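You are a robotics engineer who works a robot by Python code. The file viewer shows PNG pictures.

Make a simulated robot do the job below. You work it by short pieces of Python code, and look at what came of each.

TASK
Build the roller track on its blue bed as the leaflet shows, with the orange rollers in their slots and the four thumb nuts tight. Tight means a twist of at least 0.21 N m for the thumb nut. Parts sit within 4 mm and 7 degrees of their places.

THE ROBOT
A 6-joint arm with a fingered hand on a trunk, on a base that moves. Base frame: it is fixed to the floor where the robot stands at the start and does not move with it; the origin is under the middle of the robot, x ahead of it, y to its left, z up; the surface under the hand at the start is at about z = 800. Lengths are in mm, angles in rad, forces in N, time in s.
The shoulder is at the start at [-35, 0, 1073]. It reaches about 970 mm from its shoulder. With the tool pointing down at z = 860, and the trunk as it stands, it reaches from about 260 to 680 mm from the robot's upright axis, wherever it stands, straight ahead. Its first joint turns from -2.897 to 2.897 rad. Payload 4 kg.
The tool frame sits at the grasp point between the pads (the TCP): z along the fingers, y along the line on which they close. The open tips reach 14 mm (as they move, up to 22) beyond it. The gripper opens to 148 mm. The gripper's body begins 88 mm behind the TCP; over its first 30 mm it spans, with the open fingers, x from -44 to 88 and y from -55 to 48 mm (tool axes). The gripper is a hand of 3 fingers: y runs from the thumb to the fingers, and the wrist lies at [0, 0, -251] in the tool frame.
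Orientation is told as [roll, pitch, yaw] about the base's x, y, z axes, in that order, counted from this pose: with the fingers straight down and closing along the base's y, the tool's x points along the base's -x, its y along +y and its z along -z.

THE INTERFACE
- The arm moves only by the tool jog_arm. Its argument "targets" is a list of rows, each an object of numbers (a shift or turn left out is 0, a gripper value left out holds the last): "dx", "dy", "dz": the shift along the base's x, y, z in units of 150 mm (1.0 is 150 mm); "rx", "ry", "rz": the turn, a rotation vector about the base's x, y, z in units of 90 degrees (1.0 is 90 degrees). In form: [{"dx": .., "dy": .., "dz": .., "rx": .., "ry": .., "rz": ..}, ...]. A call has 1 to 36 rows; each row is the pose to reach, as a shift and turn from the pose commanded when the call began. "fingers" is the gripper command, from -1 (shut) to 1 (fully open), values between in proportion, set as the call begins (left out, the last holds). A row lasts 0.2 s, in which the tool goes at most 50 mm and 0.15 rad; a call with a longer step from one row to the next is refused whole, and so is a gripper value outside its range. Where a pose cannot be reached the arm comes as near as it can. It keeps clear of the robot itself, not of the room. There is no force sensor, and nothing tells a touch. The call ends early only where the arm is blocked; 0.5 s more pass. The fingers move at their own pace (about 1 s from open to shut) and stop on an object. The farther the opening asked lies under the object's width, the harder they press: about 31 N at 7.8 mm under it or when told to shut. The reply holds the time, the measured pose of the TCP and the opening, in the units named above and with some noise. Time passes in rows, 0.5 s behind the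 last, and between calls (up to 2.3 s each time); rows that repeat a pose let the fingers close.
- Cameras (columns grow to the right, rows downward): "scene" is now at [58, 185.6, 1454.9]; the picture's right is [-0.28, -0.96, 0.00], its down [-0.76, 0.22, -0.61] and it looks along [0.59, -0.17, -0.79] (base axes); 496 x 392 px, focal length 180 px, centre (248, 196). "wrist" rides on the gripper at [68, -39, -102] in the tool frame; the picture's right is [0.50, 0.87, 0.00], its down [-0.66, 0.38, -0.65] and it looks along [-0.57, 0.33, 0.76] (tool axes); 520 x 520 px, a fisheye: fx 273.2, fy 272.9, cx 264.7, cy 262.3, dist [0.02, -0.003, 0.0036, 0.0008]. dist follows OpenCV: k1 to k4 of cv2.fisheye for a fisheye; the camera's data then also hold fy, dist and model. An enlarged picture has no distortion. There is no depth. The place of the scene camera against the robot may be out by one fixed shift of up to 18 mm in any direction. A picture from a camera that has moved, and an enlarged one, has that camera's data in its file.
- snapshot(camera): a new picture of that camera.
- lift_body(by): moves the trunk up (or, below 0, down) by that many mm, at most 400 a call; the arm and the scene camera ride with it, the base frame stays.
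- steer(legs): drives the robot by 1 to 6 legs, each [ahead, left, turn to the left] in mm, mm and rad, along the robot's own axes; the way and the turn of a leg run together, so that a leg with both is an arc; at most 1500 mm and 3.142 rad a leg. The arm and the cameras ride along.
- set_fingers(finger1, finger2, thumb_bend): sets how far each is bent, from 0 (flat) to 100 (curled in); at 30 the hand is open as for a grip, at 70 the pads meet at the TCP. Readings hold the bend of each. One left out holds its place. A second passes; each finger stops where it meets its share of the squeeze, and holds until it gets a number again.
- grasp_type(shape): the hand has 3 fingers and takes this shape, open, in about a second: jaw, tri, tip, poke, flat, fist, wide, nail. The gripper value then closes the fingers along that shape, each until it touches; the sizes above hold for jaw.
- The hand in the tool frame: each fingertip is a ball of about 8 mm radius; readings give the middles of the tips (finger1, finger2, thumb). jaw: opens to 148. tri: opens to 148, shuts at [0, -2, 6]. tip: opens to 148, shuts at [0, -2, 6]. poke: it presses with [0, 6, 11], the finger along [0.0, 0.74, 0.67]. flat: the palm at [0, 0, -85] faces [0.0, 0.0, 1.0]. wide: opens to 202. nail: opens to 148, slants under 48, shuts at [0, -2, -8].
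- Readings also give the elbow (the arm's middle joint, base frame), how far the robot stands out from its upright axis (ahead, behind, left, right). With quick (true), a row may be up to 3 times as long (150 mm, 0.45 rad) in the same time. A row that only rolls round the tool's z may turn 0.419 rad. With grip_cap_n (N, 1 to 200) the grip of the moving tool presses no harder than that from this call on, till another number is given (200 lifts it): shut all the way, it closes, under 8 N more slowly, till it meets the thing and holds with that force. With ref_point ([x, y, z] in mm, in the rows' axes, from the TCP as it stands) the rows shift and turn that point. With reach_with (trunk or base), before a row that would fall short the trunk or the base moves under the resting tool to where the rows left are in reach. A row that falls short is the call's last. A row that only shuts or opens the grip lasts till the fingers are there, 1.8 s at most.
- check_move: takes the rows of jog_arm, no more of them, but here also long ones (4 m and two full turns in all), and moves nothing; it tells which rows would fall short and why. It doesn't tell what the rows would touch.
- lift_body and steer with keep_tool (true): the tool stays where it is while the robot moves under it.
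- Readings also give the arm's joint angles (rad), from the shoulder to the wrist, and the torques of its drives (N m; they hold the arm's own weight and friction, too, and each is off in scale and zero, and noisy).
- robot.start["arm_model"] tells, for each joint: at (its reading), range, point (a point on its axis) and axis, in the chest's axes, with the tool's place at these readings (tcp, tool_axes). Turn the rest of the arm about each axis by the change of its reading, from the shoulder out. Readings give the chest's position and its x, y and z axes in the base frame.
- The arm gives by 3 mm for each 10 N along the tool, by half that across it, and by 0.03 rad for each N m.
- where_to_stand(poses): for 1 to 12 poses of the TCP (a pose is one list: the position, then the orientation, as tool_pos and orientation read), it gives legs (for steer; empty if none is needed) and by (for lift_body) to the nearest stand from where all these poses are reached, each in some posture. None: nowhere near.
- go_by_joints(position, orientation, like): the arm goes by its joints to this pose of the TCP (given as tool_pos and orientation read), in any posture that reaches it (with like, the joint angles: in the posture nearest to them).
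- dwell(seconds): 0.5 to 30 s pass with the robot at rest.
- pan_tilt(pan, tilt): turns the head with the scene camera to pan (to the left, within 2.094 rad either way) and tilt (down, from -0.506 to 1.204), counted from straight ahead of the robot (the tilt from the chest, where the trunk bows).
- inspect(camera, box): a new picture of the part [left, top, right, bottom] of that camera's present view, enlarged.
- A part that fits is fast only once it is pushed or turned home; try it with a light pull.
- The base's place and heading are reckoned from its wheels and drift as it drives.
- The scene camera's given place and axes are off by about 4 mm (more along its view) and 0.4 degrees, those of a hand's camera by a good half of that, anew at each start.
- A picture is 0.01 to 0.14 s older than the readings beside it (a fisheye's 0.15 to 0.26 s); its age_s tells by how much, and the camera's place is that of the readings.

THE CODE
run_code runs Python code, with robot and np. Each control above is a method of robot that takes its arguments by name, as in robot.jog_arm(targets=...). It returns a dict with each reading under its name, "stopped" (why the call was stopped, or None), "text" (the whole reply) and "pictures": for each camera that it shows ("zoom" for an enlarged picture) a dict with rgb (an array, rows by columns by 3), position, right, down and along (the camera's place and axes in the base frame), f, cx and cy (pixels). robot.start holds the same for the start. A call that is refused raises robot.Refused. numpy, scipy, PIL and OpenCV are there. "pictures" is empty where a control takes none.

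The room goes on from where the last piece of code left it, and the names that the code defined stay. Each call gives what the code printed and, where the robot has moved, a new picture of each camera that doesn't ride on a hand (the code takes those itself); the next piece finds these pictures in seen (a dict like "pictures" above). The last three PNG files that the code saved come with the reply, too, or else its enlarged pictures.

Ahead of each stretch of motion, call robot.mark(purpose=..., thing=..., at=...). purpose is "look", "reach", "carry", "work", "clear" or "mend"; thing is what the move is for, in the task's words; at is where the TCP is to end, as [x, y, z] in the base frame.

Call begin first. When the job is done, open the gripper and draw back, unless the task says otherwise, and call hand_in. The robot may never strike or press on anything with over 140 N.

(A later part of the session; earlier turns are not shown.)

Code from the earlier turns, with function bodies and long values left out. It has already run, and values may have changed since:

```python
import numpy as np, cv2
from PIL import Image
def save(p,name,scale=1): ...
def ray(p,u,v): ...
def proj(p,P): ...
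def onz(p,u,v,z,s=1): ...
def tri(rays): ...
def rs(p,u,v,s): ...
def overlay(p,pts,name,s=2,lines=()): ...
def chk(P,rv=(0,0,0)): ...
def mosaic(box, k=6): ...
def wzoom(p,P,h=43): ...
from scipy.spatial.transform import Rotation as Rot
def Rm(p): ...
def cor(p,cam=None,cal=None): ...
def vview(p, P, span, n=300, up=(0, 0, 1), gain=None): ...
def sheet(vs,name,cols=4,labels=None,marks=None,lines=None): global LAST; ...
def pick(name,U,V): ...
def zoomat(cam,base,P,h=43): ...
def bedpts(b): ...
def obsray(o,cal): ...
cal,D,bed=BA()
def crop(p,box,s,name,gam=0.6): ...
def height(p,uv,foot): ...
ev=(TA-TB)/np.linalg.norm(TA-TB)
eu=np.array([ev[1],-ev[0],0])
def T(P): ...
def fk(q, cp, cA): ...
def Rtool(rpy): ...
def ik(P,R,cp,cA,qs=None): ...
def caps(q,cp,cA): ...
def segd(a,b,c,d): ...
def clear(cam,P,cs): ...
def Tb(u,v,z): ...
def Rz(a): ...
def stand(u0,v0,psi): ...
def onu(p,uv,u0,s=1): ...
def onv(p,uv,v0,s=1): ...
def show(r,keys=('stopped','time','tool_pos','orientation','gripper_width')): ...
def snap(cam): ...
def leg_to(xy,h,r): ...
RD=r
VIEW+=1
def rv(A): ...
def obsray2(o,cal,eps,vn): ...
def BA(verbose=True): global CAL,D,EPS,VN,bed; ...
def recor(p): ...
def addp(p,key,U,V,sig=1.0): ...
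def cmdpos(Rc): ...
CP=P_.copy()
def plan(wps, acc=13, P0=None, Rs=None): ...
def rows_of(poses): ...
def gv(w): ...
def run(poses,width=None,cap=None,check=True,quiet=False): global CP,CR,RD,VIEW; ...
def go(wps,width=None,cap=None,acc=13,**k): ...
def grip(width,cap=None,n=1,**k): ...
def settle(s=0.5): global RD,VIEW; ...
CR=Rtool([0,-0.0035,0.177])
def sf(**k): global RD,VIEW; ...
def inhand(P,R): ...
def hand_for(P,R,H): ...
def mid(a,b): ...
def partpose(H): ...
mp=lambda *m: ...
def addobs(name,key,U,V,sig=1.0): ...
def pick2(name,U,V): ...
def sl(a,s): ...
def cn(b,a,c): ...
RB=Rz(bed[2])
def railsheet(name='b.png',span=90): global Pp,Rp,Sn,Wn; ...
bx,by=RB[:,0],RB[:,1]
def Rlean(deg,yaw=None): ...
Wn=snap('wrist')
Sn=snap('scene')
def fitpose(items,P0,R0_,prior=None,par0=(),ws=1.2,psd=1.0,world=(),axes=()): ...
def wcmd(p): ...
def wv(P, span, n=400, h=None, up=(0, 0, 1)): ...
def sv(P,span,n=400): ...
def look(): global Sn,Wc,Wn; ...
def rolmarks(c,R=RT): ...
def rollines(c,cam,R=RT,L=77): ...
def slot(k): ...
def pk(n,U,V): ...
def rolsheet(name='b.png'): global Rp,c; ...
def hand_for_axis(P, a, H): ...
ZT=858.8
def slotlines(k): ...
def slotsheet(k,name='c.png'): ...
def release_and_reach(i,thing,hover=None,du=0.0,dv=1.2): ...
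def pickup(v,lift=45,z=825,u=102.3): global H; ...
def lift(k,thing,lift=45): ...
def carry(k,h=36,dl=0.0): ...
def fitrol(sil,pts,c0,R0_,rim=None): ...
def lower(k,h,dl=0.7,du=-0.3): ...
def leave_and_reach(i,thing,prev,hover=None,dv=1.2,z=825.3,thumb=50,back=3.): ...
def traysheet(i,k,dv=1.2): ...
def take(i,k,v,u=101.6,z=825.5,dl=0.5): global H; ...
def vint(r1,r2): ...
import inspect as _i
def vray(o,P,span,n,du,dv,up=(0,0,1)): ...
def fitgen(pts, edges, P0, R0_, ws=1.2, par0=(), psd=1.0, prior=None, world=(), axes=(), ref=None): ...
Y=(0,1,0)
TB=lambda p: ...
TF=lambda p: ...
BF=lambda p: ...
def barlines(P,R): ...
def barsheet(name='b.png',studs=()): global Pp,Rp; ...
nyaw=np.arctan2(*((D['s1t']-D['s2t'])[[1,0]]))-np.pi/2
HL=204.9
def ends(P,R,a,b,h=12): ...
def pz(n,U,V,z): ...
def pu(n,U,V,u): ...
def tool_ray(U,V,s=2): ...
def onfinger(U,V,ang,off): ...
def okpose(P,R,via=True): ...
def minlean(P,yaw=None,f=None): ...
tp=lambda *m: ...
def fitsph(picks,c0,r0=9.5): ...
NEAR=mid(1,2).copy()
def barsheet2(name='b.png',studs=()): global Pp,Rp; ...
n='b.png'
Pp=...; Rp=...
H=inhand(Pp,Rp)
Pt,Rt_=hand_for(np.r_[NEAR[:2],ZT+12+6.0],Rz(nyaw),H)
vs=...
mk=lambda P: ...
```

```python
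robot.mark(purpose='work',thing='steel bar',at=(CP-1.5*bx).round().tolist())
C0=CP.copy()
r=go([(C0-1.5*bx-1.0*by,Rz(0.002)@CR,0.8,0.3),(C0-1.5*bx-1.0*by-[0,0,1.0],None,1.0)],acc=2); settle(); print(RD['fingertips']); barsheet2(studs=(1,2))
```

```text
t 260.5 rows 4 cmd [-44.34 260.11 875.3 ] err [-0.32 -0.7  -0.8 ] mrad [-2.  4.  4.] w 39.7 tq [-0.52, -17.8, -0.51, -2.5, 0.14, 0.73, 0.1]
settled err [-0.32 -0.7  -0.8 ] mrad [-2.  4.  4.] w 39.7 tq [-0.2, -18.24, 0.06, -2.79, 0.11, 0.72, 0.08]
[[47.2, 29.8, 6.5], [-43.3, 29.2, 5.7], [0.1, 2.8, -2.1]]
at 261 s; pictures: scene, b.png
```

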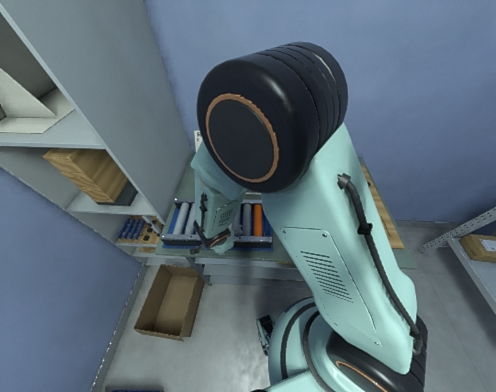

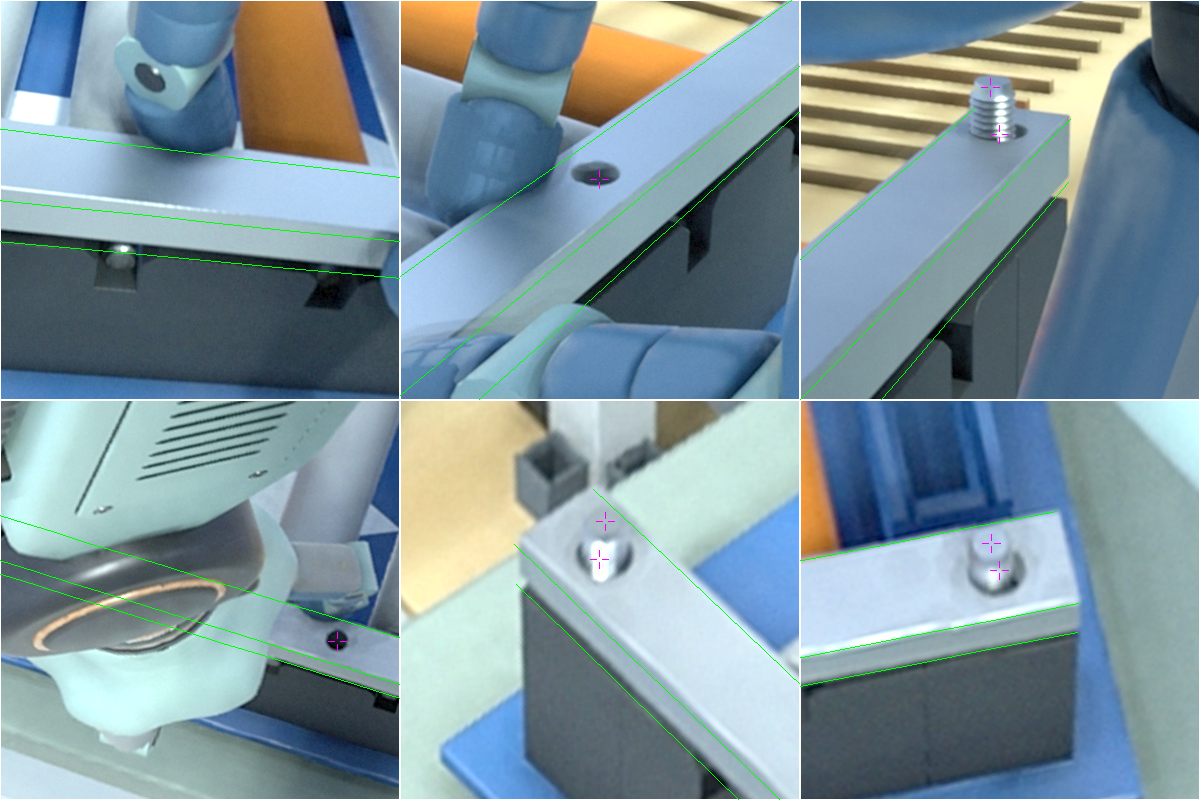

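```python
robot.mark(purpose='clear',thing='steel bar',at=(CP+[0,0,50]).round().tolist())
sf(finger1=40,finger2=40,thumb_bend=73)
r=go([(CP-1.0*eu+[0,0,8],None,7,4),(CP+[0,0,52]+10*eu,None,22)])
RV=lambda deg: Rtool([0,0,np.radians(deg)])
NA=Tb(218.6,-189.3,821.3)
robot.mark(purpose='reach',thing='thumb nut',at=(NA+[0,0,2]).round().tolist())
wp=[(Tb(110,130,935),RV(-50),46,110),(np.r_[NA[:2],915],RV(52),46,40),(NA+[0,0,36],None,22)]
r=go(wp,width=44,cap=10); settle(); print(RD['joint angles'],RD['fingertips'])
look()
def nutlines(P,R=np.eye(3),r=15.3,h=13):
    a=np.linspace(0,2*np.pi,41); C=lambda r,z:[P+R@np.array([r*np.cos(t),r*np.sin(t),z]) for t in a]
    return [C(r,0),C(4,0),C(r,-h)]
vs=[wv(NA-[0,0,8],60,500),sv(NA-[0,0,8],70,500),sv(mid(1,2)-[0,0,15],480,500),sv(mid(3,4)-[0,0,15],480,500)]
sheet(vs,'a.png',cols=2,marks=[[NA],[NA],[D['s1t'],D['s2t']],[D['s3t'],D['s4t']]],lines=[nutlines(NA),nutlines(NA),None,None])
Image.fromarray(Wn['rgb']).resize((1040,1040),Image.BICUBIC).save('w.png')
```

```text
t 262.3 None [[55.9, 33.0, 5.7], [-55.2, 32.8, 6.0], [-0.5, -1.4, 1.6]] [40.0, 39.0, 72.0] 50.8
t 263.7 rows 5 cmd [-34.34 260.11 927.3 ] err [ 0.3  -0.51 -0.6 ] mrad [-1.  2.  0.] w 50.5 tq [-0.86, -15.64, -0.04, -4.18, -0.16, 0.26, -0.02]
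t 268.8 rows 24 cmd [ 218.6 -189.3  857.3] err [-0.35 -1.06  0.5 ] mrad [-4. -1.  1.] w 44.2 tq [1.2, -25.4, -0.61, -4.79, -0.01, -0.03, -0.03]
settled err [-0.35 -1.06  1.  ] mrad [-3. -3.  0.] w 44.2 tq [1.11, -24.78, -0.14, -4.94, 0.03, 0.13, 0.0]
[0.592, 0.78, 0.0, 1.623, 0.096, 0.649, -2.965] [[25.5, 15.1, 5.6], [-25.0, 14.8, 6.7], [0.1, -29.5, 6.2]]
at 269 s; pictures: scene, a.png, w.png
```

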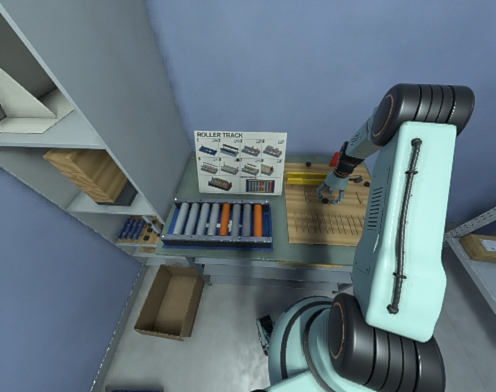

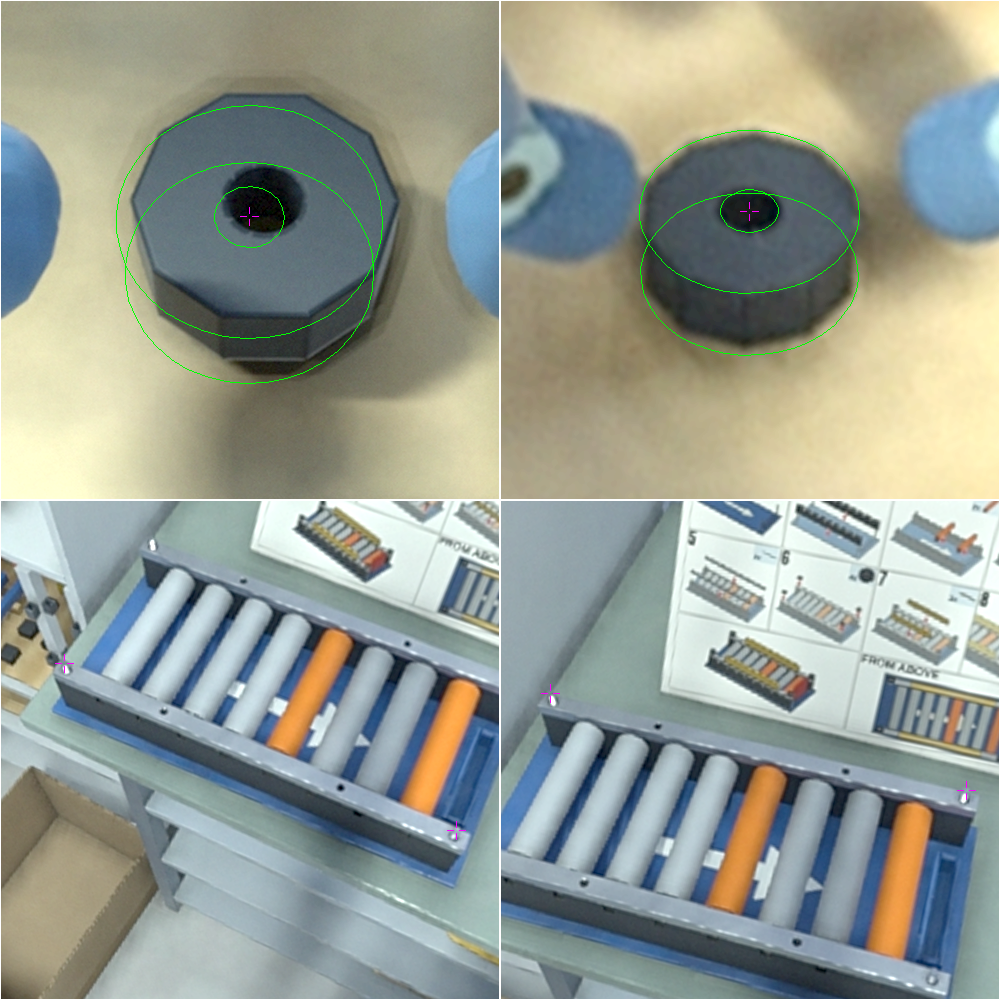

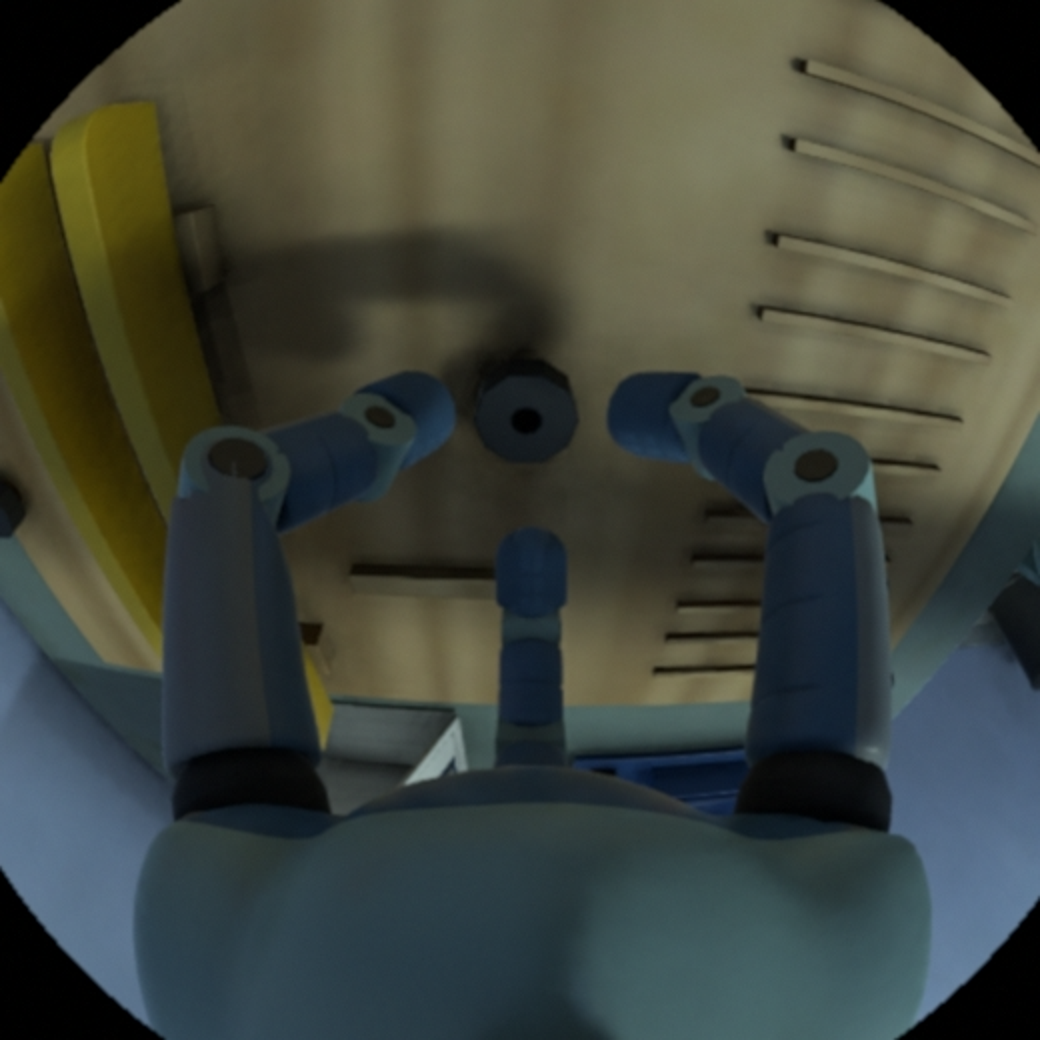

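```python
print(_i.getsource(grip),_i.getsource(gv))
Pg=NA+1.2*eu+1.0*ev+[0,0,3.7]
r=go([(Pg+[0,0,14],None,16,5),(Pg,None,9)],acc=9)
r=grip(16,10,2); print(r['fingertips'],r['bend'],r['gripper_width'])
S3=D['s3t']
robot.mark(purpose='carry',thing='thumb nut',at=(S3+[0,0,10]).round().tolist())
r=go([(CP+[0,0,25],None,14,12),(np.r_[CP[:2]+[-10,15],935],None,34,45),(np.r_[S3[:2],938],RV(84),44,14),(S3+[0,0,19+3.7+17],None,14)],acc=10); settle(); print(RD['fingertips'],RD['joint angles'])
def nutsheet(S,name='b.png',dz=3.7):
    look(); Pn=CP+CR@np.array([0,0,dz])
    vs=[wv(Pn-[0,0,8],50,500),wv(S-[0,0,8],50,500),sv((Pn+S)/2-[0,0,4],70,500)]
    sheet(vs,name,cols=3,marks=[[Pn,S]]*3,lines=[nutlines(Pn,h=12)]*3)
nutsheet(S3)
```

```text
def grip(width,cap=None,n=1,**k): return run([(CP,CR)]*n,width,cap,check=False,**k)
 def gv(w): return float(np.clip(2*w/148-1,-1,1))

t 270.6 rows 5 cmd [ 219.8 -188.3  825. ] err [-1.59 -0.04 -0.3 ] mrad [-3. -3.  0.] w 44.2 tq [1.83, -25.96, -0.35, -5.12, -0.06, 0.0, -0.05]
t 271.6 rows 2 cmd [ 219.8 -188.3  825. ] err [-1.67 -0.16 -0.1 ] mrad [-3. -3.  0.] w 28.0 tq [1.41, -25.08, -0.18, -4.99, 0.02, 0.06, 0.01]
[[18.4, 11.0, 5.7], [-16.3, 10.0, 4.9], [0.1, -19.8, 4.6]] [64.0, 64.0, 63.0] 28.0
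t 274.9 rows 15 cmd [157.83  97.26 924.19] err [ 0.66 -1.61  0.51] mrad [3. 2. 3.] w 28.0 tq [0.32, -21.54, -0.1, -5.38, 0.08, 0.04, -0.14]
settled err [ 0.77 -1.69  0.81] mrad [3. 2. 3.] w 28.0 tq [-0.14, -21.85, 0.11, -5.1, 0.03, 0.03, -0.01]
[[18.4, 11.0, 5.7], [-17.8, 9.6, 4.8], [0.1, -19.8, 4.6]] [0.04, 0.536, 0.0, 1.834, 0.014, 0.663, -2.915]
at 275 s; pictures: scene, b.png
```

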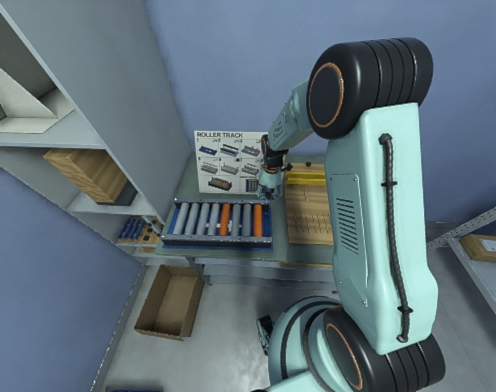

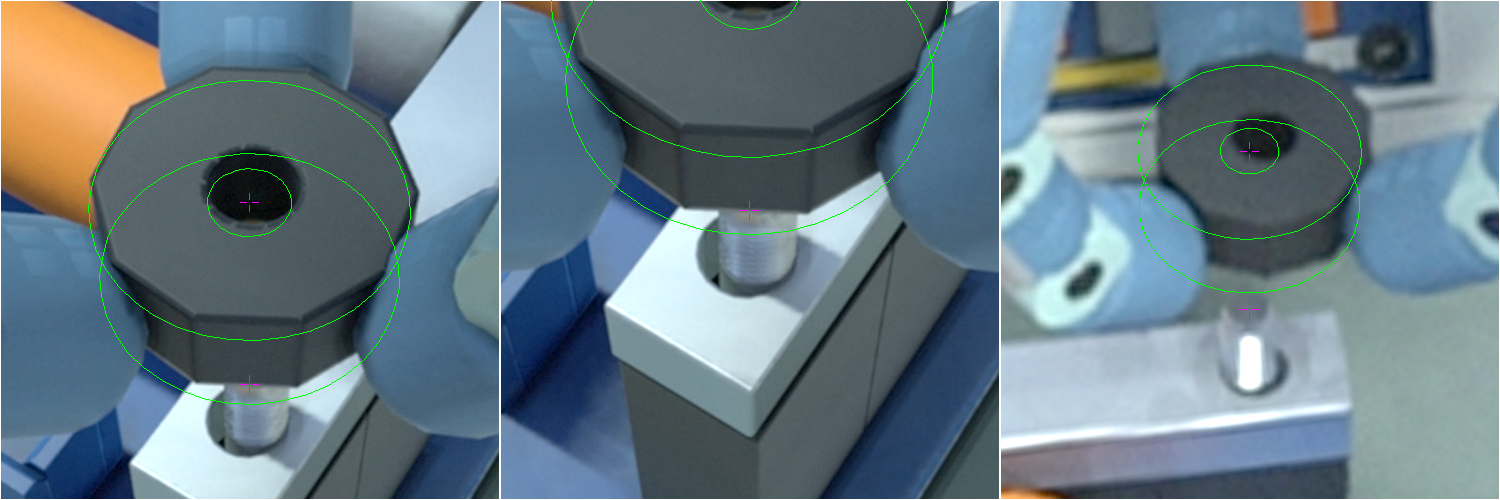

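```python
def fitnut(top,bot,pts,S,axes,world=(),n='b.png',P0=None,R0_=None,par0=(15.3,11.5),psd=0.5,sil=()):
    P0=CP+CR@np.array([0,0,2.5]) if P0 is None else P0; R0_=np.eye(3) if R0_ is None else R0_
    def loc(U,V,z):
        _,o,d=pick2(n,U,V); o=R0_.T@(o-P0); d=R0_.T@d; return (o+d*(z-o[2])/d[2])[:2]
    q=np.array([loc(U,V,0) for U,V in top]); A=np.c_[2*q,np.ones(len(q))]; c0=np.linalg.lstsq(A,(q**2).sum(1),rcond=None)[0][:2]
    an=np.arctan2(*(q-c0).T[::-1]); a0=np.angle(np.exp(10j*an).mean())/10; st=np.pi/5
    def V_(a,b): 
        t=a0+st*np.round((a-a0)/st); return lambda p:(p[0]*np.cos(t),p[0]*np.sin(t),-b*p[1])
    it=[(n,U,V,V_(a,0)) for (U,V),a in zip(top,an)]+[(n,U,V,V_(np.arctan2(*(loc(U,V,-par0[1])-c0)[::-1]),1)) for U,V in bot]+[(n,U,V,m) for U,V,m in pts]
    P,R=fitgen(it,[],P0+R0_@np.r_[c0,0],R0_,par0=par0,psd=psd,axes=[(n,U,V,S) for U,V in axes],world=[(n,U,V,W) for U,V,W in world],ref=np.eye(3))
    b=P-19*R[:,2]; e=b-S; print('bottom - stud (u,v,z)',np.array([e@eu,e@ev,e[2]]).round(2),'tilt u,v',(np.array([R[:,2]@eu,R[:,2]@ev])*1000).round(0),'in hand',(CR.T@(P-CP)).round(1)); return P,R
Pn,Rn=fitnut([(200,69),(305,68),(388,121),(418,193),(388,268),(301,318),(193,318),(112,265),(90,190),(132,112)],[(193,384),(298,386)],[(1263,138,(0,0,0)),(253,187,(0,0,0))],S3,[(758,230),(758,265),(1248,335),(1250,365)])
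```

```text
pose [158.3   95.45 922.62] turn mrad [-18. -13.  -7.] wrist shift [-0.37 -1.22 -1.02] [-1.  -0.3  0.4] par [15.3  11.39] sd [0.3  0.29 0.56] [16. 16.  9.]
res [0.9, 0.5, 0.6, 0.2, 0.2, 0.3, 0.0, 0.1, 0.6, 0.4, 0.4, 0.1, 0.1, 0.1, 0.0, 0.0, 0.2, 0.1]
bottom - stud (u,v,z) [ 0.77 -2.1  19.13] tilt u,v [-15.  15.] in hand [ 1.8 -0.4  1.6]
at 275 s; pictures: none, as the robot has not moved
```

```python
n='b.png'
# bar corner as a landmark for the wrist camera
_,o,d=pick2(n,752,388); o=o+np.array([-0.37,-1.22,-1.02]); K3=o+d*(870.6-o[2])/d[2]; print(RB.T@(K3-S3))
r=go([(CP-0.8*eu+2.0*ev+[0,0,-16.5],None,7)],acc=6); settle(); nutsheet(S3,dz=1.6)
```

```text
[  6.99 -12.01 -13.89]
t 276.5 rows 4 cmd [157.03  99.26 907.69] err [-0.19 -1.66  0.61] mrad [3. 2. 5.] w 28.2 tq [0.27, -21.64, 0.17, -4.48, 0.06, 0.07, -0.09]
settled err [-0.27 -1.77  0.81] mrad [3. 2. 3.] w 28.2 tq [-0.49, -21.28, -0.72, -5.21, 0.1, 0.14, -0.03]
at 277 s; pictures: scene, b.png
```

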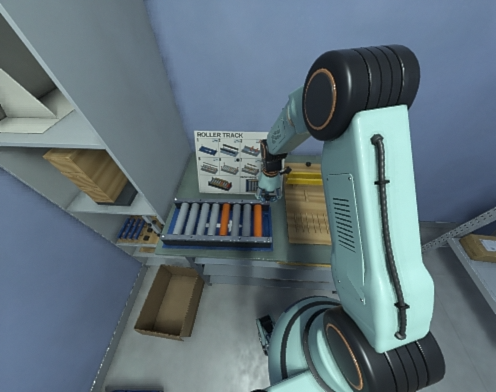

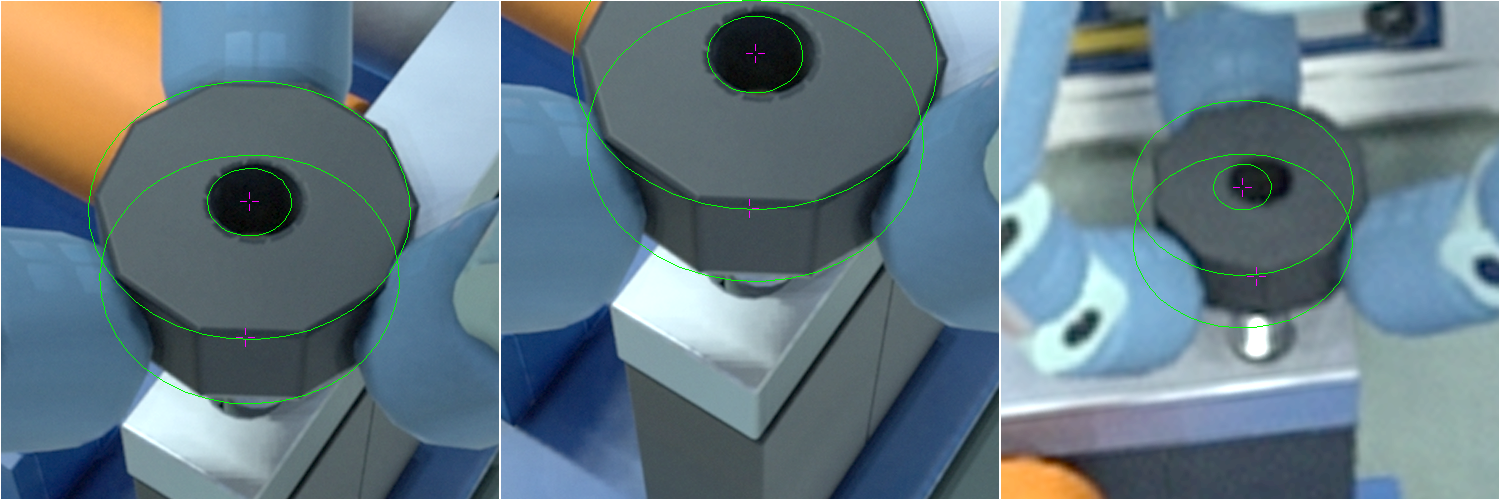

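```python
r=go([(CP+0.3*ev+[0,0,-7.0],None,2.5)],acc=3); settle(); print(RD['fingertips']); nutsheet(S3,dz=1.6)
```

```text
t 278.1 rows 4 cmd [157.03  99.56 900.69] err [ 0.36 -0.44  0.21] mrad [3. 2. 5.] w 28.3 tq [-0.43, -21.26, -0.06, -4.96, 0.18, 0.07, -0.04]
settled err [ 0.46 -0.42  0.31] mrad [3. 2. 3.] w 28.3 tq [-0.42, -22.25, -0.54, -5.06, 0.1, 0.12, -0.02]
[[18.3, 9.4, 5.0], [-16.6, 9.9, 4.5], [0.1, -19.8, 4.6]]
at 279 s; pictures: scene, b.png
```

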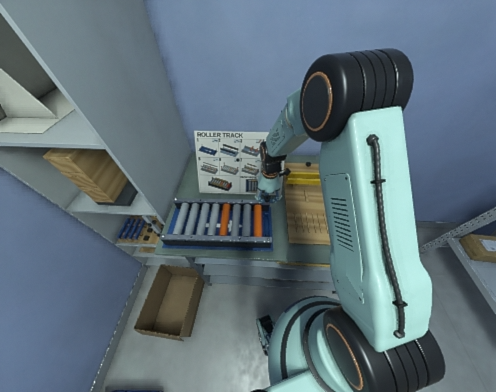

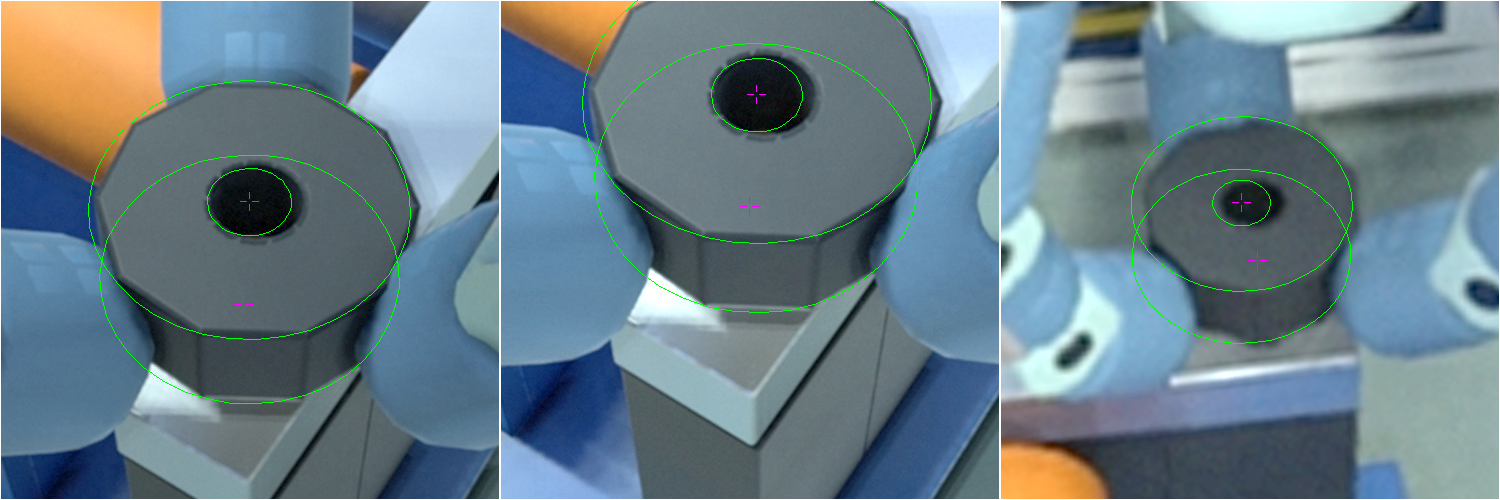

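```python
r=go([(CP-0.3*ev+[0,0,-5.0],None,2.5)],acc=3); settle(); print(RD['fingertips']); nutsheet(S3,dz=1.6)
```

```text
t 279.7 rows 3 cmd [157.03  99.26 895.69] err [ 0.28 -1.47  1.01] mrad [ 4. -3.  6.] w 28.5 tq [-0.93, -20.33, -0.11, -3.4, 0.13, 0.4, -0.03]
settled err [ 0.28 -1.47  1.01] mrad [ 4. -3.  6.] w 28.3 tq [-0.34, -20.02, -0.14, -3.7, 0.16, 0.35, 0.03]
[[18.3, 9.4, 5.0], [-16.9, 9.1, 5.2], [0.7, -21.0, 4.6]]
at 280 s; pictures: scene, b.png
```

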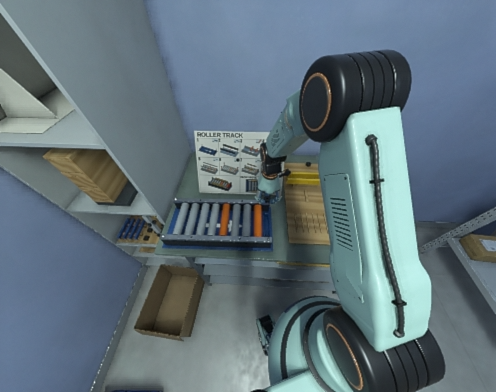

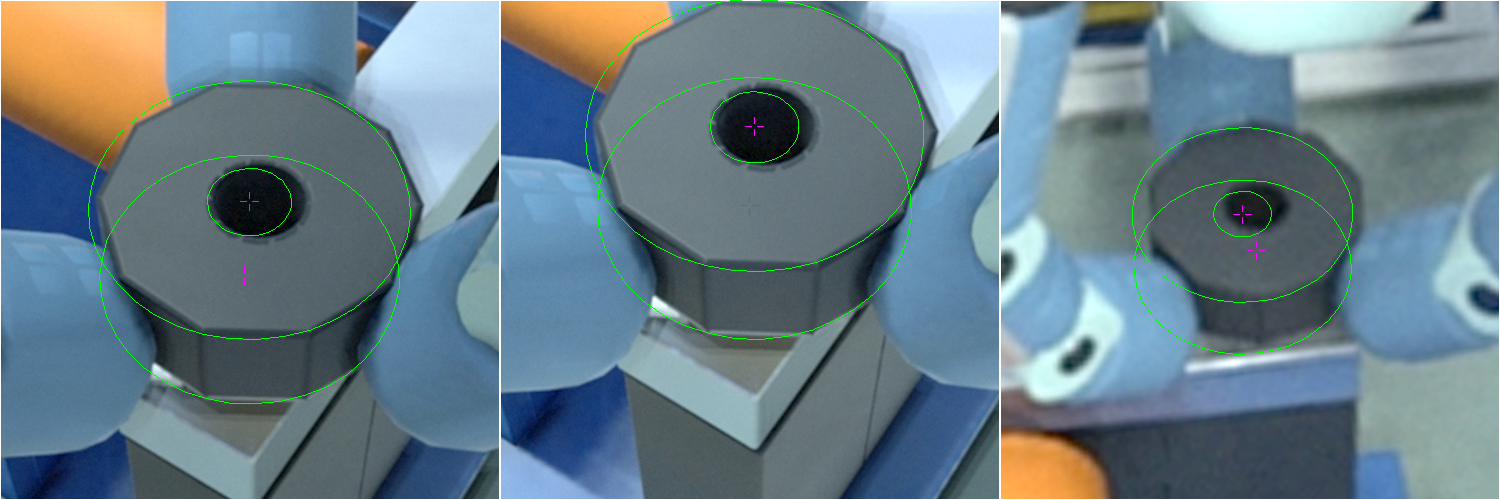

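```python
def turn(ang,dz=0.,width=None,cap=None,pre=0,step=0.41,dxy=(0,0),post=0):
    global CP,CR,RD,VIEW
    N=max(2,int(np.ceil(abs(ang)/step+0.9))); w=np.ones(N); w[0]=w[-1]=0.55; s=np.cumsum(w)/w.sum()
    s=np.r_[np.zeros(pre),s,np.ones(post)]; ax=-CR[:,2]
    rows=[dict(dx=float(dxy[0]*k/150),dy=float(dxy[1]*k/150),dz=float(dz*k/150),rx=float(ax[0]*ang*k/(np.pi/2)),ry=float(ax[1]*ang*k/(np.pi/2)),rz=float(ax[2]*ang*k/(np.pi/2))) for k in s]
    kw={}
    if width is not None: kw['fingers']=gv(width)
    if cap is not None: kw['grip_cap_n']=cap
    r=robot.jog_arm(targets=rows,**kw); RD=r; VIEW+=1
    CP=CP+np.array([dxy[0],dxy[1],dz]); CR=Rot.from_rotvec(ax*ang).as_matrix()@CR
    e=np.array(r['tool_pos'])-CP; eo=rv(Rtool(r['orientation'])@CR.T)*1000; ft=np.array(r['fingertips'])
    lag=np.degrees((np.arctan2(ft[:,1],ft[:,0])-np.radians([30,150,-90])+np.pi)%(2*np.pi)-np.pi)
    print('t',r['time'],'z',CP[2].round(2),'err',np.array([e@eu,e@ev,e[2]]).round(1),'mrad',eo.round(0),'w',r['gripper_width'],'J7',r['joint angles'][6],'tq',r['joint torques'],'lag',lag.round(0),'tipz',ft[:,2])
    if r['stopped']: print('STOPPED',r['stopped']); print(r['text']); raise RuntimeError('stopped')
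    return r
robot.mark(purpose='work',thing='thumb nut',at=(CP-[0,0,6]).round().tolist())
r=turn(-5.75,-1.15); settle(); nutsheet(S3,dz=1.6)
```

```text
t 283.6 z 894.54 err [ 0.6 -0.3  1.3] mrad [ 3.  3. -4.] w 27.4 J7 2.85 tq [-0.6, -20.8, -0.16, -4.66, 0.21, -0.02, -0.03] lag [-6.  1.  1.] tipz [4.9 5.1 4.5]
settled err [ 0.71 -0.39  1.26] mrad [ 4.  2. -1.] w 27.4 tq [-0.4, -20.55, 0.17, -4.23, 0.16, 0.14, 0.01]
at 284 s; pictures: scene, b.png
```

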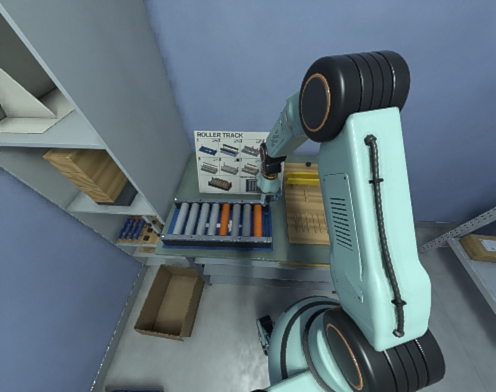

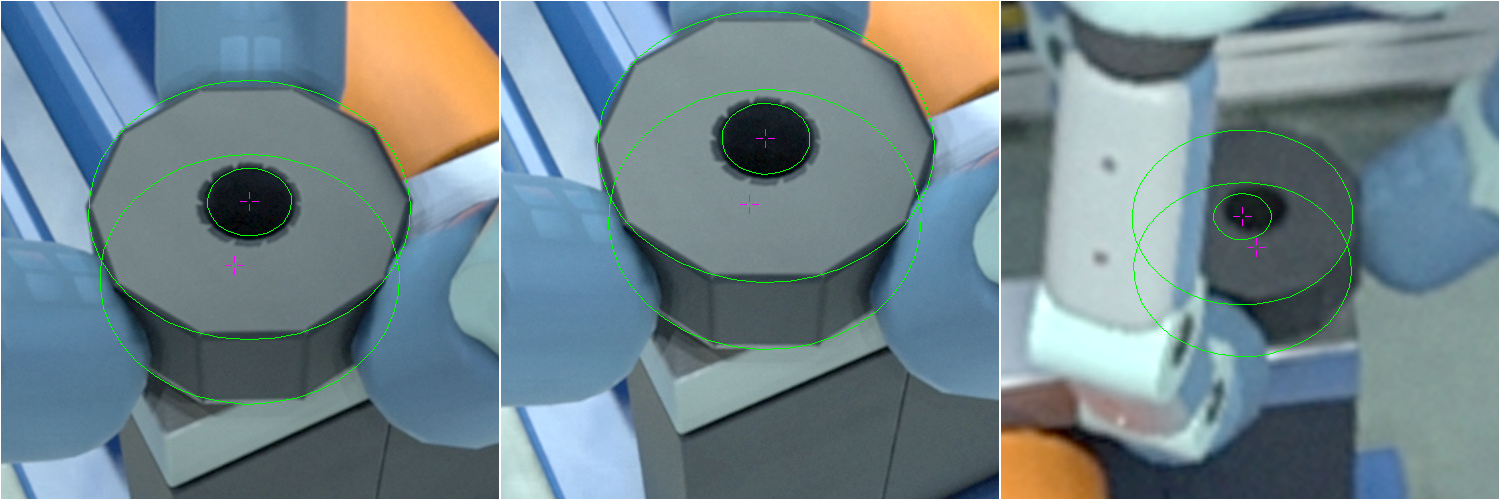

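```python
def stroke(ztop,ang=5.75,back=5.75,cap=8,dxy=(0,0)):
    turn(back,ztop+3.5-CP[2],width=40,pre=1,dxy=dxy)
    return turn(-ang,-1.25*ang/(2*np.pi),width=16,cap=cap,pre=1)
stroke(893.8,dxy=(0.3*eu-1.0*ev)[:2]); stroke(892.65); settle(); nutsheet(S3,dz=3.5)
```

```text
t 288.3 z 897.3 err [ 0.2  0.2 -0.3] mrad [1. 3. 5.] w 41.3 J7 -2.911 tq [0.05, -21.7, -0.3, -4.22, 0.02, 0.03, -0.08] lag [-0.  0. -1.] tipz [6.3 5.7 6.8]
t 292.4 z 896.16 err [-0.7 -1.2 -1. ] mrad [ 3.  0. -0.] w 28.8 J7 2.843 tq [-0.61, -22.34, -0.4, -5.33, 0.4, -0.12, 0.05] lag [-1.  0.  2.] tipz [4.9 5.1 5.3]
t 296.6 z 896.15 err [-0.1  0.2 -0. ] mrad [-2.  5.  5.] w 39.8 J7 -2.899 tq [-0.29, -22.33, -0.38, -4.59, 0.04, 0.05, 0.01] lag [-0.  0.  1.] tipz [5.7 5.4 4.8]
t 300.7 z 895.01 err [ 0.5 -0.7 -1. ] mrad [ 2. -2. -5.] w 28.3 J7 2.855 tq [-2.35, -22.17, 0.0, -3.93, 0.66, 0.22, 0.01] lag [1. 3. 1.] tipz [5.5 5.  5.2]
settled err [ 0.54 -0.78 -0.91] mrad [-1. -2. -3.] w 28.3 tq [-2.8, -21.9, -0.3, -4.42, 0.54, 0.25, 0.05]
at 301 s; pictures: scene, b.png
```

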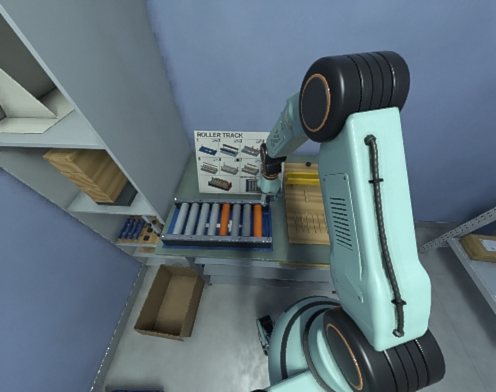

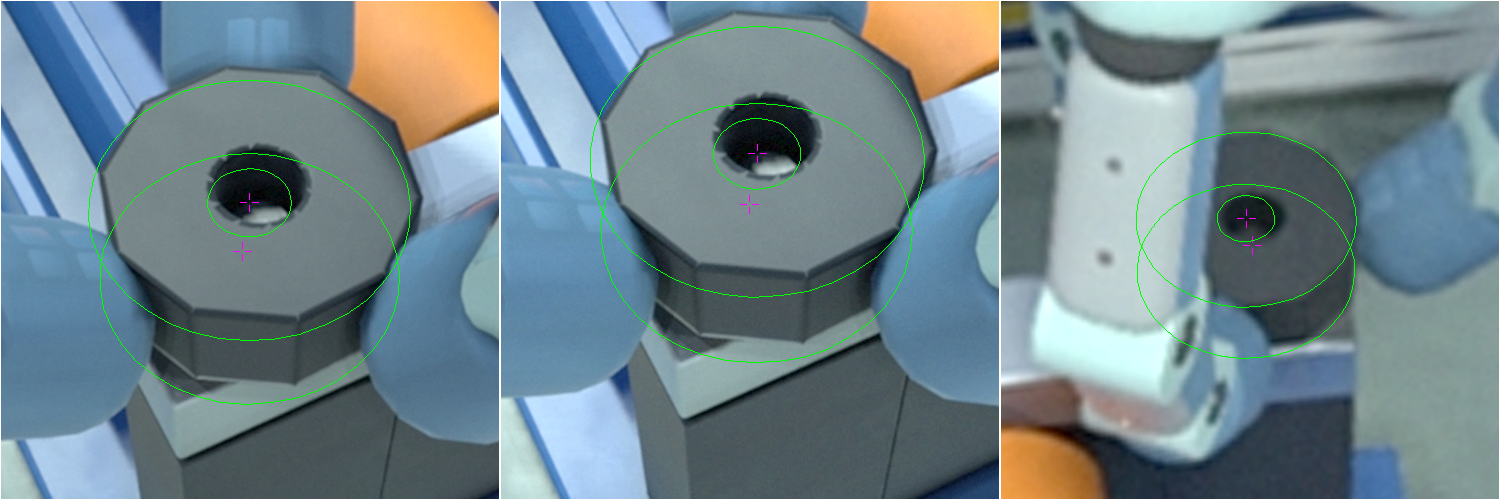

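```python
stroke(891.4); settle(); nutsheet(S3,dz=2.5)
```

```text
t 305.4 z 894.9 err [-0.3 -0.3  0.2] mrad [-0. -2.  6.] w 41.8 J7 -2.899 tq [-0.36, -21.28, -0.3, -4.96, 0.02, 0.1, 0.02] lag [-0. -0. -0.] tipz [5.4 5.9 6. ]
t 309.5 z 893.76 err [-0.1 -1.  -0.9] mrad [-1.  2. -2.] w 30.0 J7 2.855 tq [0.52, -23.52, 0.06, -5.31, -0.25, 0.22, -0.03] lag [-1.  1.  3.] tipz [5.4 4.9 5.5]
settled err [-0.03 -0.98 -0.96] mrad [-2.  4. -1.] w 28.9 tq [0.47, -21.89, -0.1, -4.54, -0.07, 0.16, 0.02]
at 310 s; pictures: scene, b.png
```

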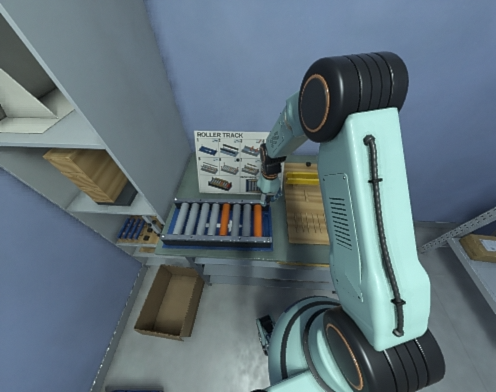

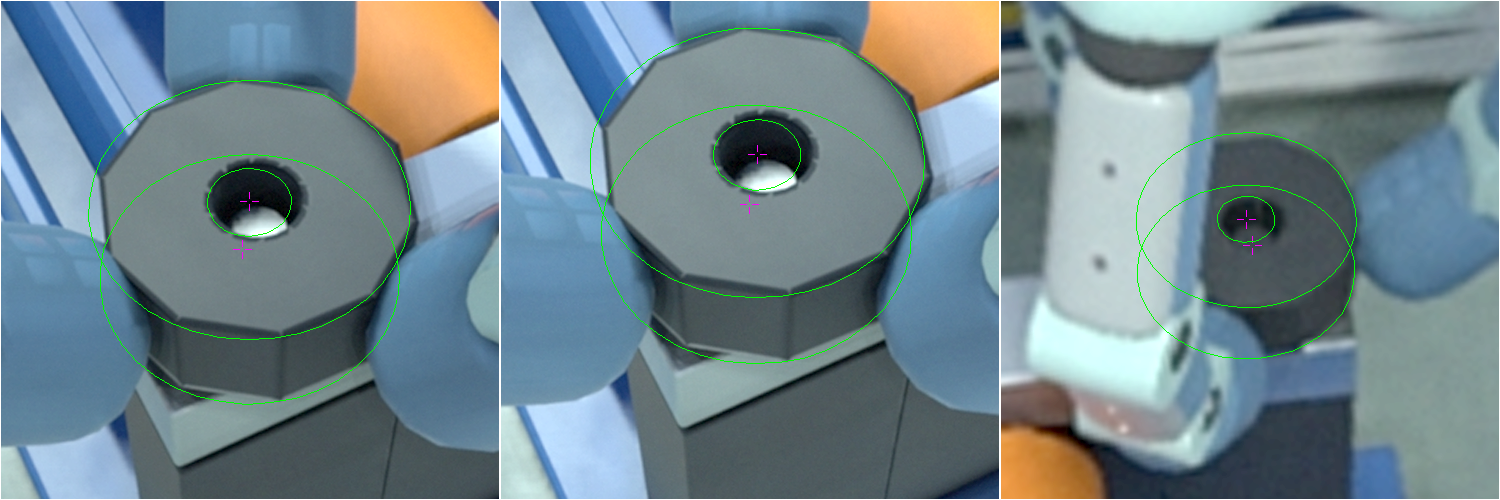

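```python
turn(5.75,894.0-CP[2],width=40,pre=1)
for i in range(4):
    r=turn(-1.43,-0.28,width=16,cap=10,pre=1 if i==0 else 0)
    if r['joint torques'][6]>0.13: break
settle(); nutsheet(S3,dz=2.5)
```

```text
t 314.3 z 894.0 err [-0.5 -0.9 -1. ] mrad [-1.  3.  7.] w 40.4 J7 -2.901 tq [-0.32, -21.41, -0.36, -4.4, 0.0, 0.05, 0.04] lag [0. 1. 0.] tipz [6.  6.1 6. ]
t 316.3 z 893.72 err [ 0.6  0.4 -0.3] mrad [-0.  0. -1.] w 29.8 J7 -1.468 tq [0.61, -21.88, -0.1, -4.29, -0.07, 0.6, -0.06] lag [-1.  1. -0.] tipz [4.9 5.1 4.9]
t 317.8 z 893.44 err [0.6 0.2 0.3] mrad [-3.  2.  1.] w 29.9 J7 -0.033 tq [0.23, -22.34, -0.45, -4.57, 0.13, 0.8, 0.07] lag [-1. -2.  0.] tipz [4.9 4.8 5.3]
t 319.1 z 893.16 err [-0.3  1.2  0. ] mrad [-2.  0.  1.] w 29.5 J7 1.393 tq [0.19, -22.57, -0.47, -5.47, -0.02, 0.13, 0.16] lag [-14.   2.   0.] tipz [4.3 4.4 5.3]
settled err [-0.35  1.5   0.14] mrad [-2.  0.  3.] w 29.4 tq [0.99, -23.14, -0.38, -4.54, -0.14, 0.25, 0.15]
at 320 s; pictures: scene, b.png
```

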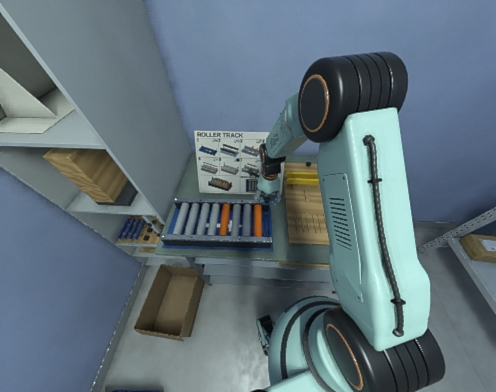

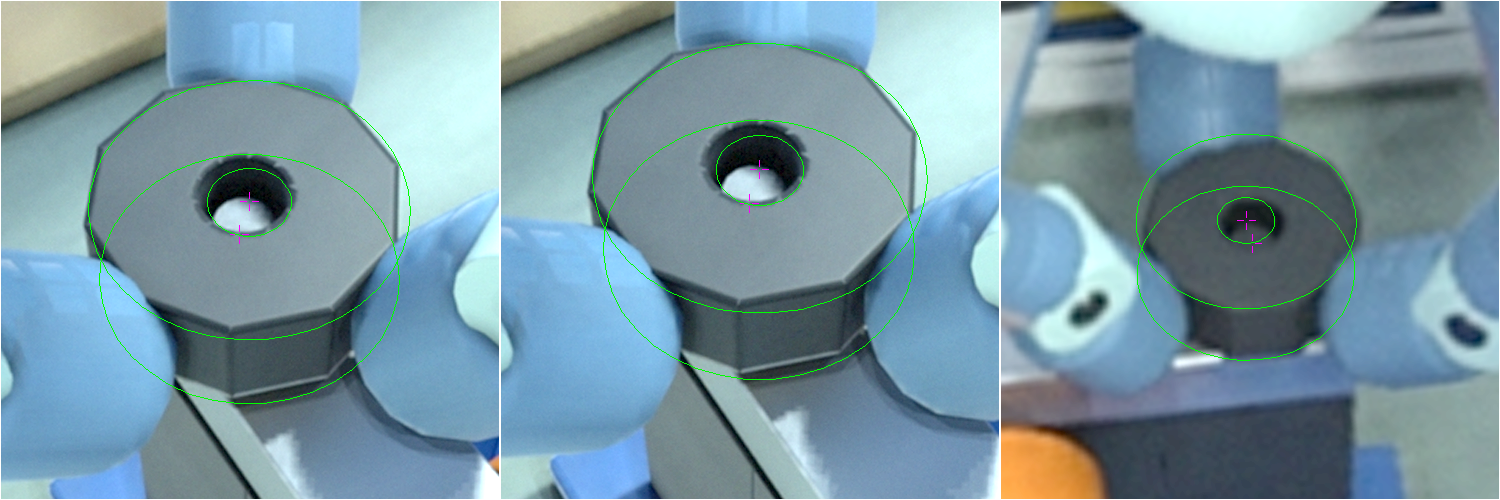

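```python
r=turn(-0.45,0,width=16,cap=28,pre=1); settle(); print(RD['fingertips']); nutsheet(S3,dz=2.5)
```

```text
t 320.7 z 893.16 err [ 0.5  1.8 -1.1] mrad [-1.  5. 10.] w 28.5 J7 1.831 tq [2.34, -23.1, -0.21, -4.94, -0.28, 0.34, 0.43] lag [-15.  -9.   1.] tipz [4.  4.2 3.7]
settled err [ 0.6   1.86 -1.06] mrad [-2.  5. 12.] w 28.5 tq [2.22, -23.4, -0.52, -4.92, -0.22, 0.44, 0.39]
[[18.6, 5.5, 3.7], [-15.3, 11.0, 3.8], [0.2, -18.3, 3.7]]
at 321 s; pictures: scene, b.png
```

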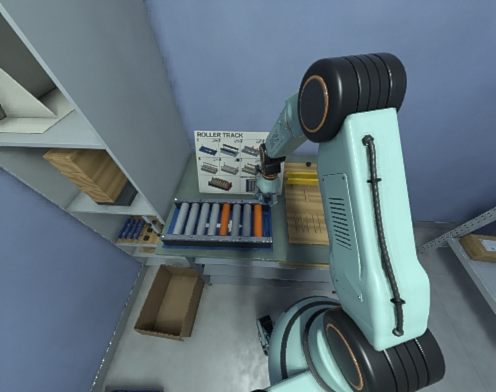

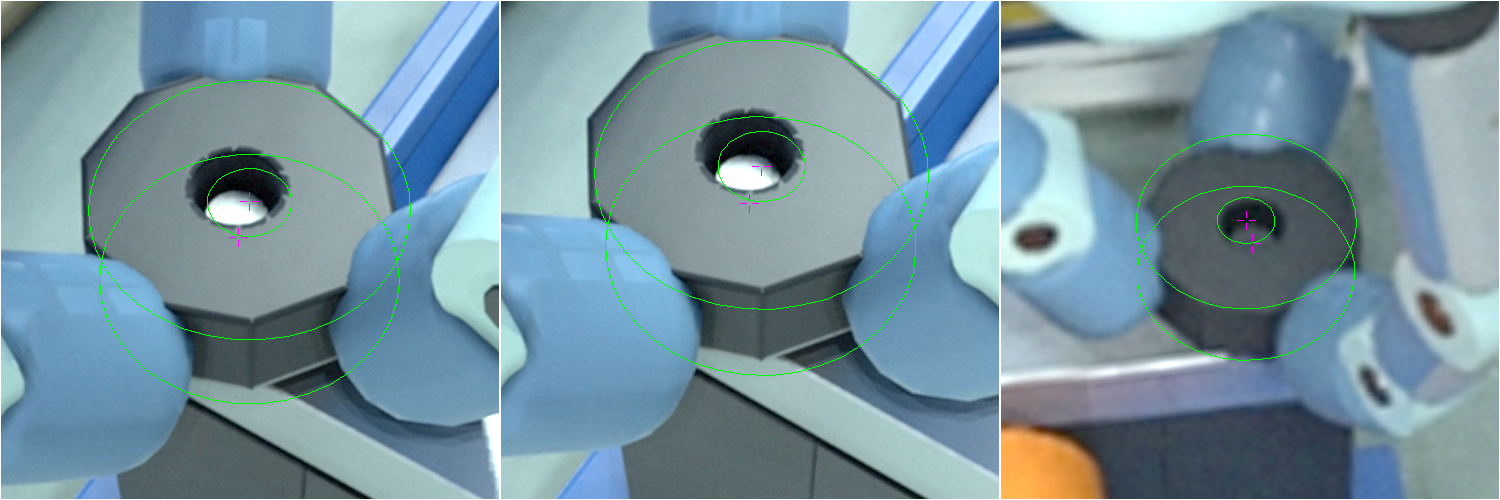

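```python
SHO=Tb(-316,-56,1147)
def RYL(yaw,l): return Rot.from_rotvec([l[0],l[1],0]).as_matrix()@RV(yaw)
def leanto(dirv,deg):
    d=np.array(dirv[:2],float); d/=np.linalg.norm(d); return np.radians(deg)*np.array([-d[1],d[0]])
def yl(R,P=None,j7=None):
    up=-R[:,2]; a=np.cross([0,0,1.],up); s=np.linalg.norm(a); l=(a/max(s,1e-9)*np.arcsin(min(s,1)))[:2]
    M=Rot.from_rotvec([l[0],l[1],0]).as_matrix().T@R@RV(0).T; y=np.degrees(np.arctan2(M[1,0],M[0,0]))
    if j7 is not None:
        g=np.degrees(np.arctan2(*(P-SHO)[[1,0]])-j7-RD['joint angles'][4]*0.8-1.59); y+=360*np.round((g-y)/360)
    return y,l
def go2(wps,width=None,cap=None,acc=13,dry=False):
    # wps: (P,yaw|None,lean|None,speed,blend)
    y,l=yl(CR,CP,RD['joint angles'][6]); K=330.
    X=[np.r_[CP,K*np.radians(y),K*l]]; V=[]; B=[0]
    for w in wps:
        y=y if w[1] is None else w[1]; l=l if w[2] is None else np.array(w[2],float); X.append(np.r_[w[0],K*np.radians(y),K*l]); V.append(w[3]); B.append(w[4] if len(w)>4 else 0)
    X=np.array(X); nrm=lambda d: np.maximum(np.linalg.norm(d[...,:3],axis=-1),np.linalg.norm(d[...,3:],axis=-1))
    Ls=nrm(np.diff(X,axis=0))+1e-9; pts=[X[0]]; vl=[V[0]]; cur=X[0]
    for i in range(1,len(X)):
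        b=0 if i==len(X)-1 else min(B[i],Ls[i-1]*.98-nrm(cur-X[i-1]),Ls[i]*.6)
        b=max(b,0); a=X[i]+(X[i-1]-X[i])*b/Ls[i-1]
        for s in np.linspace(0,1,200)[1:]: pts.append(cur+(a-cur)*s); vl.append(V[i-1])
        cur=a
        if b>0:
            c=X[i]+(X[i+1]-X[i])*b/Ls[i]
            for s in np.linspace(0,1,100)[1:]: pts.append((1-s)**2*a+2*s*(1-s)*X[i]+s*s*c); vl.append(min(V[i-1]+(V[i]-V[i-1])*s,np.sqrt(acc*b*1.5)+8))
            cur=c
    pts=np.array(pts); v=np.array(vl,float); ds=nrm(np.diff(pts,axis=0)); v[0]=0; v[-1]=0
    for i in range(1,len(v)): v[i]=min(v[i],np.sqrt(v[i-1]**2+2*acc*ds[i-1]))
    for i in range(len(v)-2,-1,-1): v[i]=min(v[i],np.sqrt(v[i+1]**2+2*acc*0.7*ds[i]))
    t=np.r_[0,np.cumsum(2*ds/np.maximum(v[1:]+v[:-1],1e-9))]; N=max(1,int(np.ceil(t[-1]-0.05))); ts=np.linspace(0,t[-1],N+1)[1:]
    Yy=np.array([np.interp(ts,t,pts[:,k]) for k in range(6)]).T
    poses=[(y[:3],RYL(np.degrees(y[3]/K),y[4:]/K)) for y in Yy]
    if dry: return poses,robot.check_move(targets=rows_of(poses[:36]))['text']
    return run(poses,width,cap)
print(yl(CR,CP,RD['joint angles'][6]))
NC=Tb(363.1,-380.2,821.3); ND=Tb(338.8,-426.6,821.3); NB=Tb(478.7,-146.3,821.3)
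def tonut(N,yaw,deg,dry=False,hover=36):
    l=leanto(SHO-N,deg)
    return go2([(CP+[0,0,30],None,None,20,14),(np.r_[N[:2]-25*eu[:2],925],yaw,l,47,45),(N+[0,0,hover],None,None,24)],width=44,cap=10,dry=dry)
for deg in(6,7,8,9,10):
    p,t=tonut(NC,35,deg,True); l=leanto(SHO-NC,deg); t2=robot.check_move(targets=rows_of(p[3::2]+[(NC+[1,0,2],RYL(35,l))]))['text']; print(deg,len(p),t[:50],'|',t2[:80])
```

```text
(np.float64(-187.58199489201), array([ 0., -0.]))
6 34 would fall short: row 25, 26, 27, 28, 29, 30, 31,  | would fall short: row 12, 13, 14, 15, 16, 17 (row 12: joint 6 at its end (1 is a
7 34 would fall short: row 25, 26, 27, 28, 29, 30, 31,  | would fall short: row 12, 13, 14, 15, 16, 17 (row 12: joint 6 at its end (1 is a
8 34 would fall short: row 25, 26, 27, 28, 29, 30, 31,  | would fall short: row 12, 13, 14, 15, 16, 17 (row 12: joint 6 at its end (1 is a
9 34 would fall short: row 25, 26, 27, 28, 29, 30, 31,  | would fall short: row 12, 13, 14, 15, 16, 17 (row 12: joint 6 at its end (1 is a
10 34 would fall short: row 25, 26, 27, 28, 29, 30, 31,  | would fall short: row 12, 13, 14, 15, 16, 17 (row 12: joint 6 at its end (1 is a
at 321 s; pictures: scene
```

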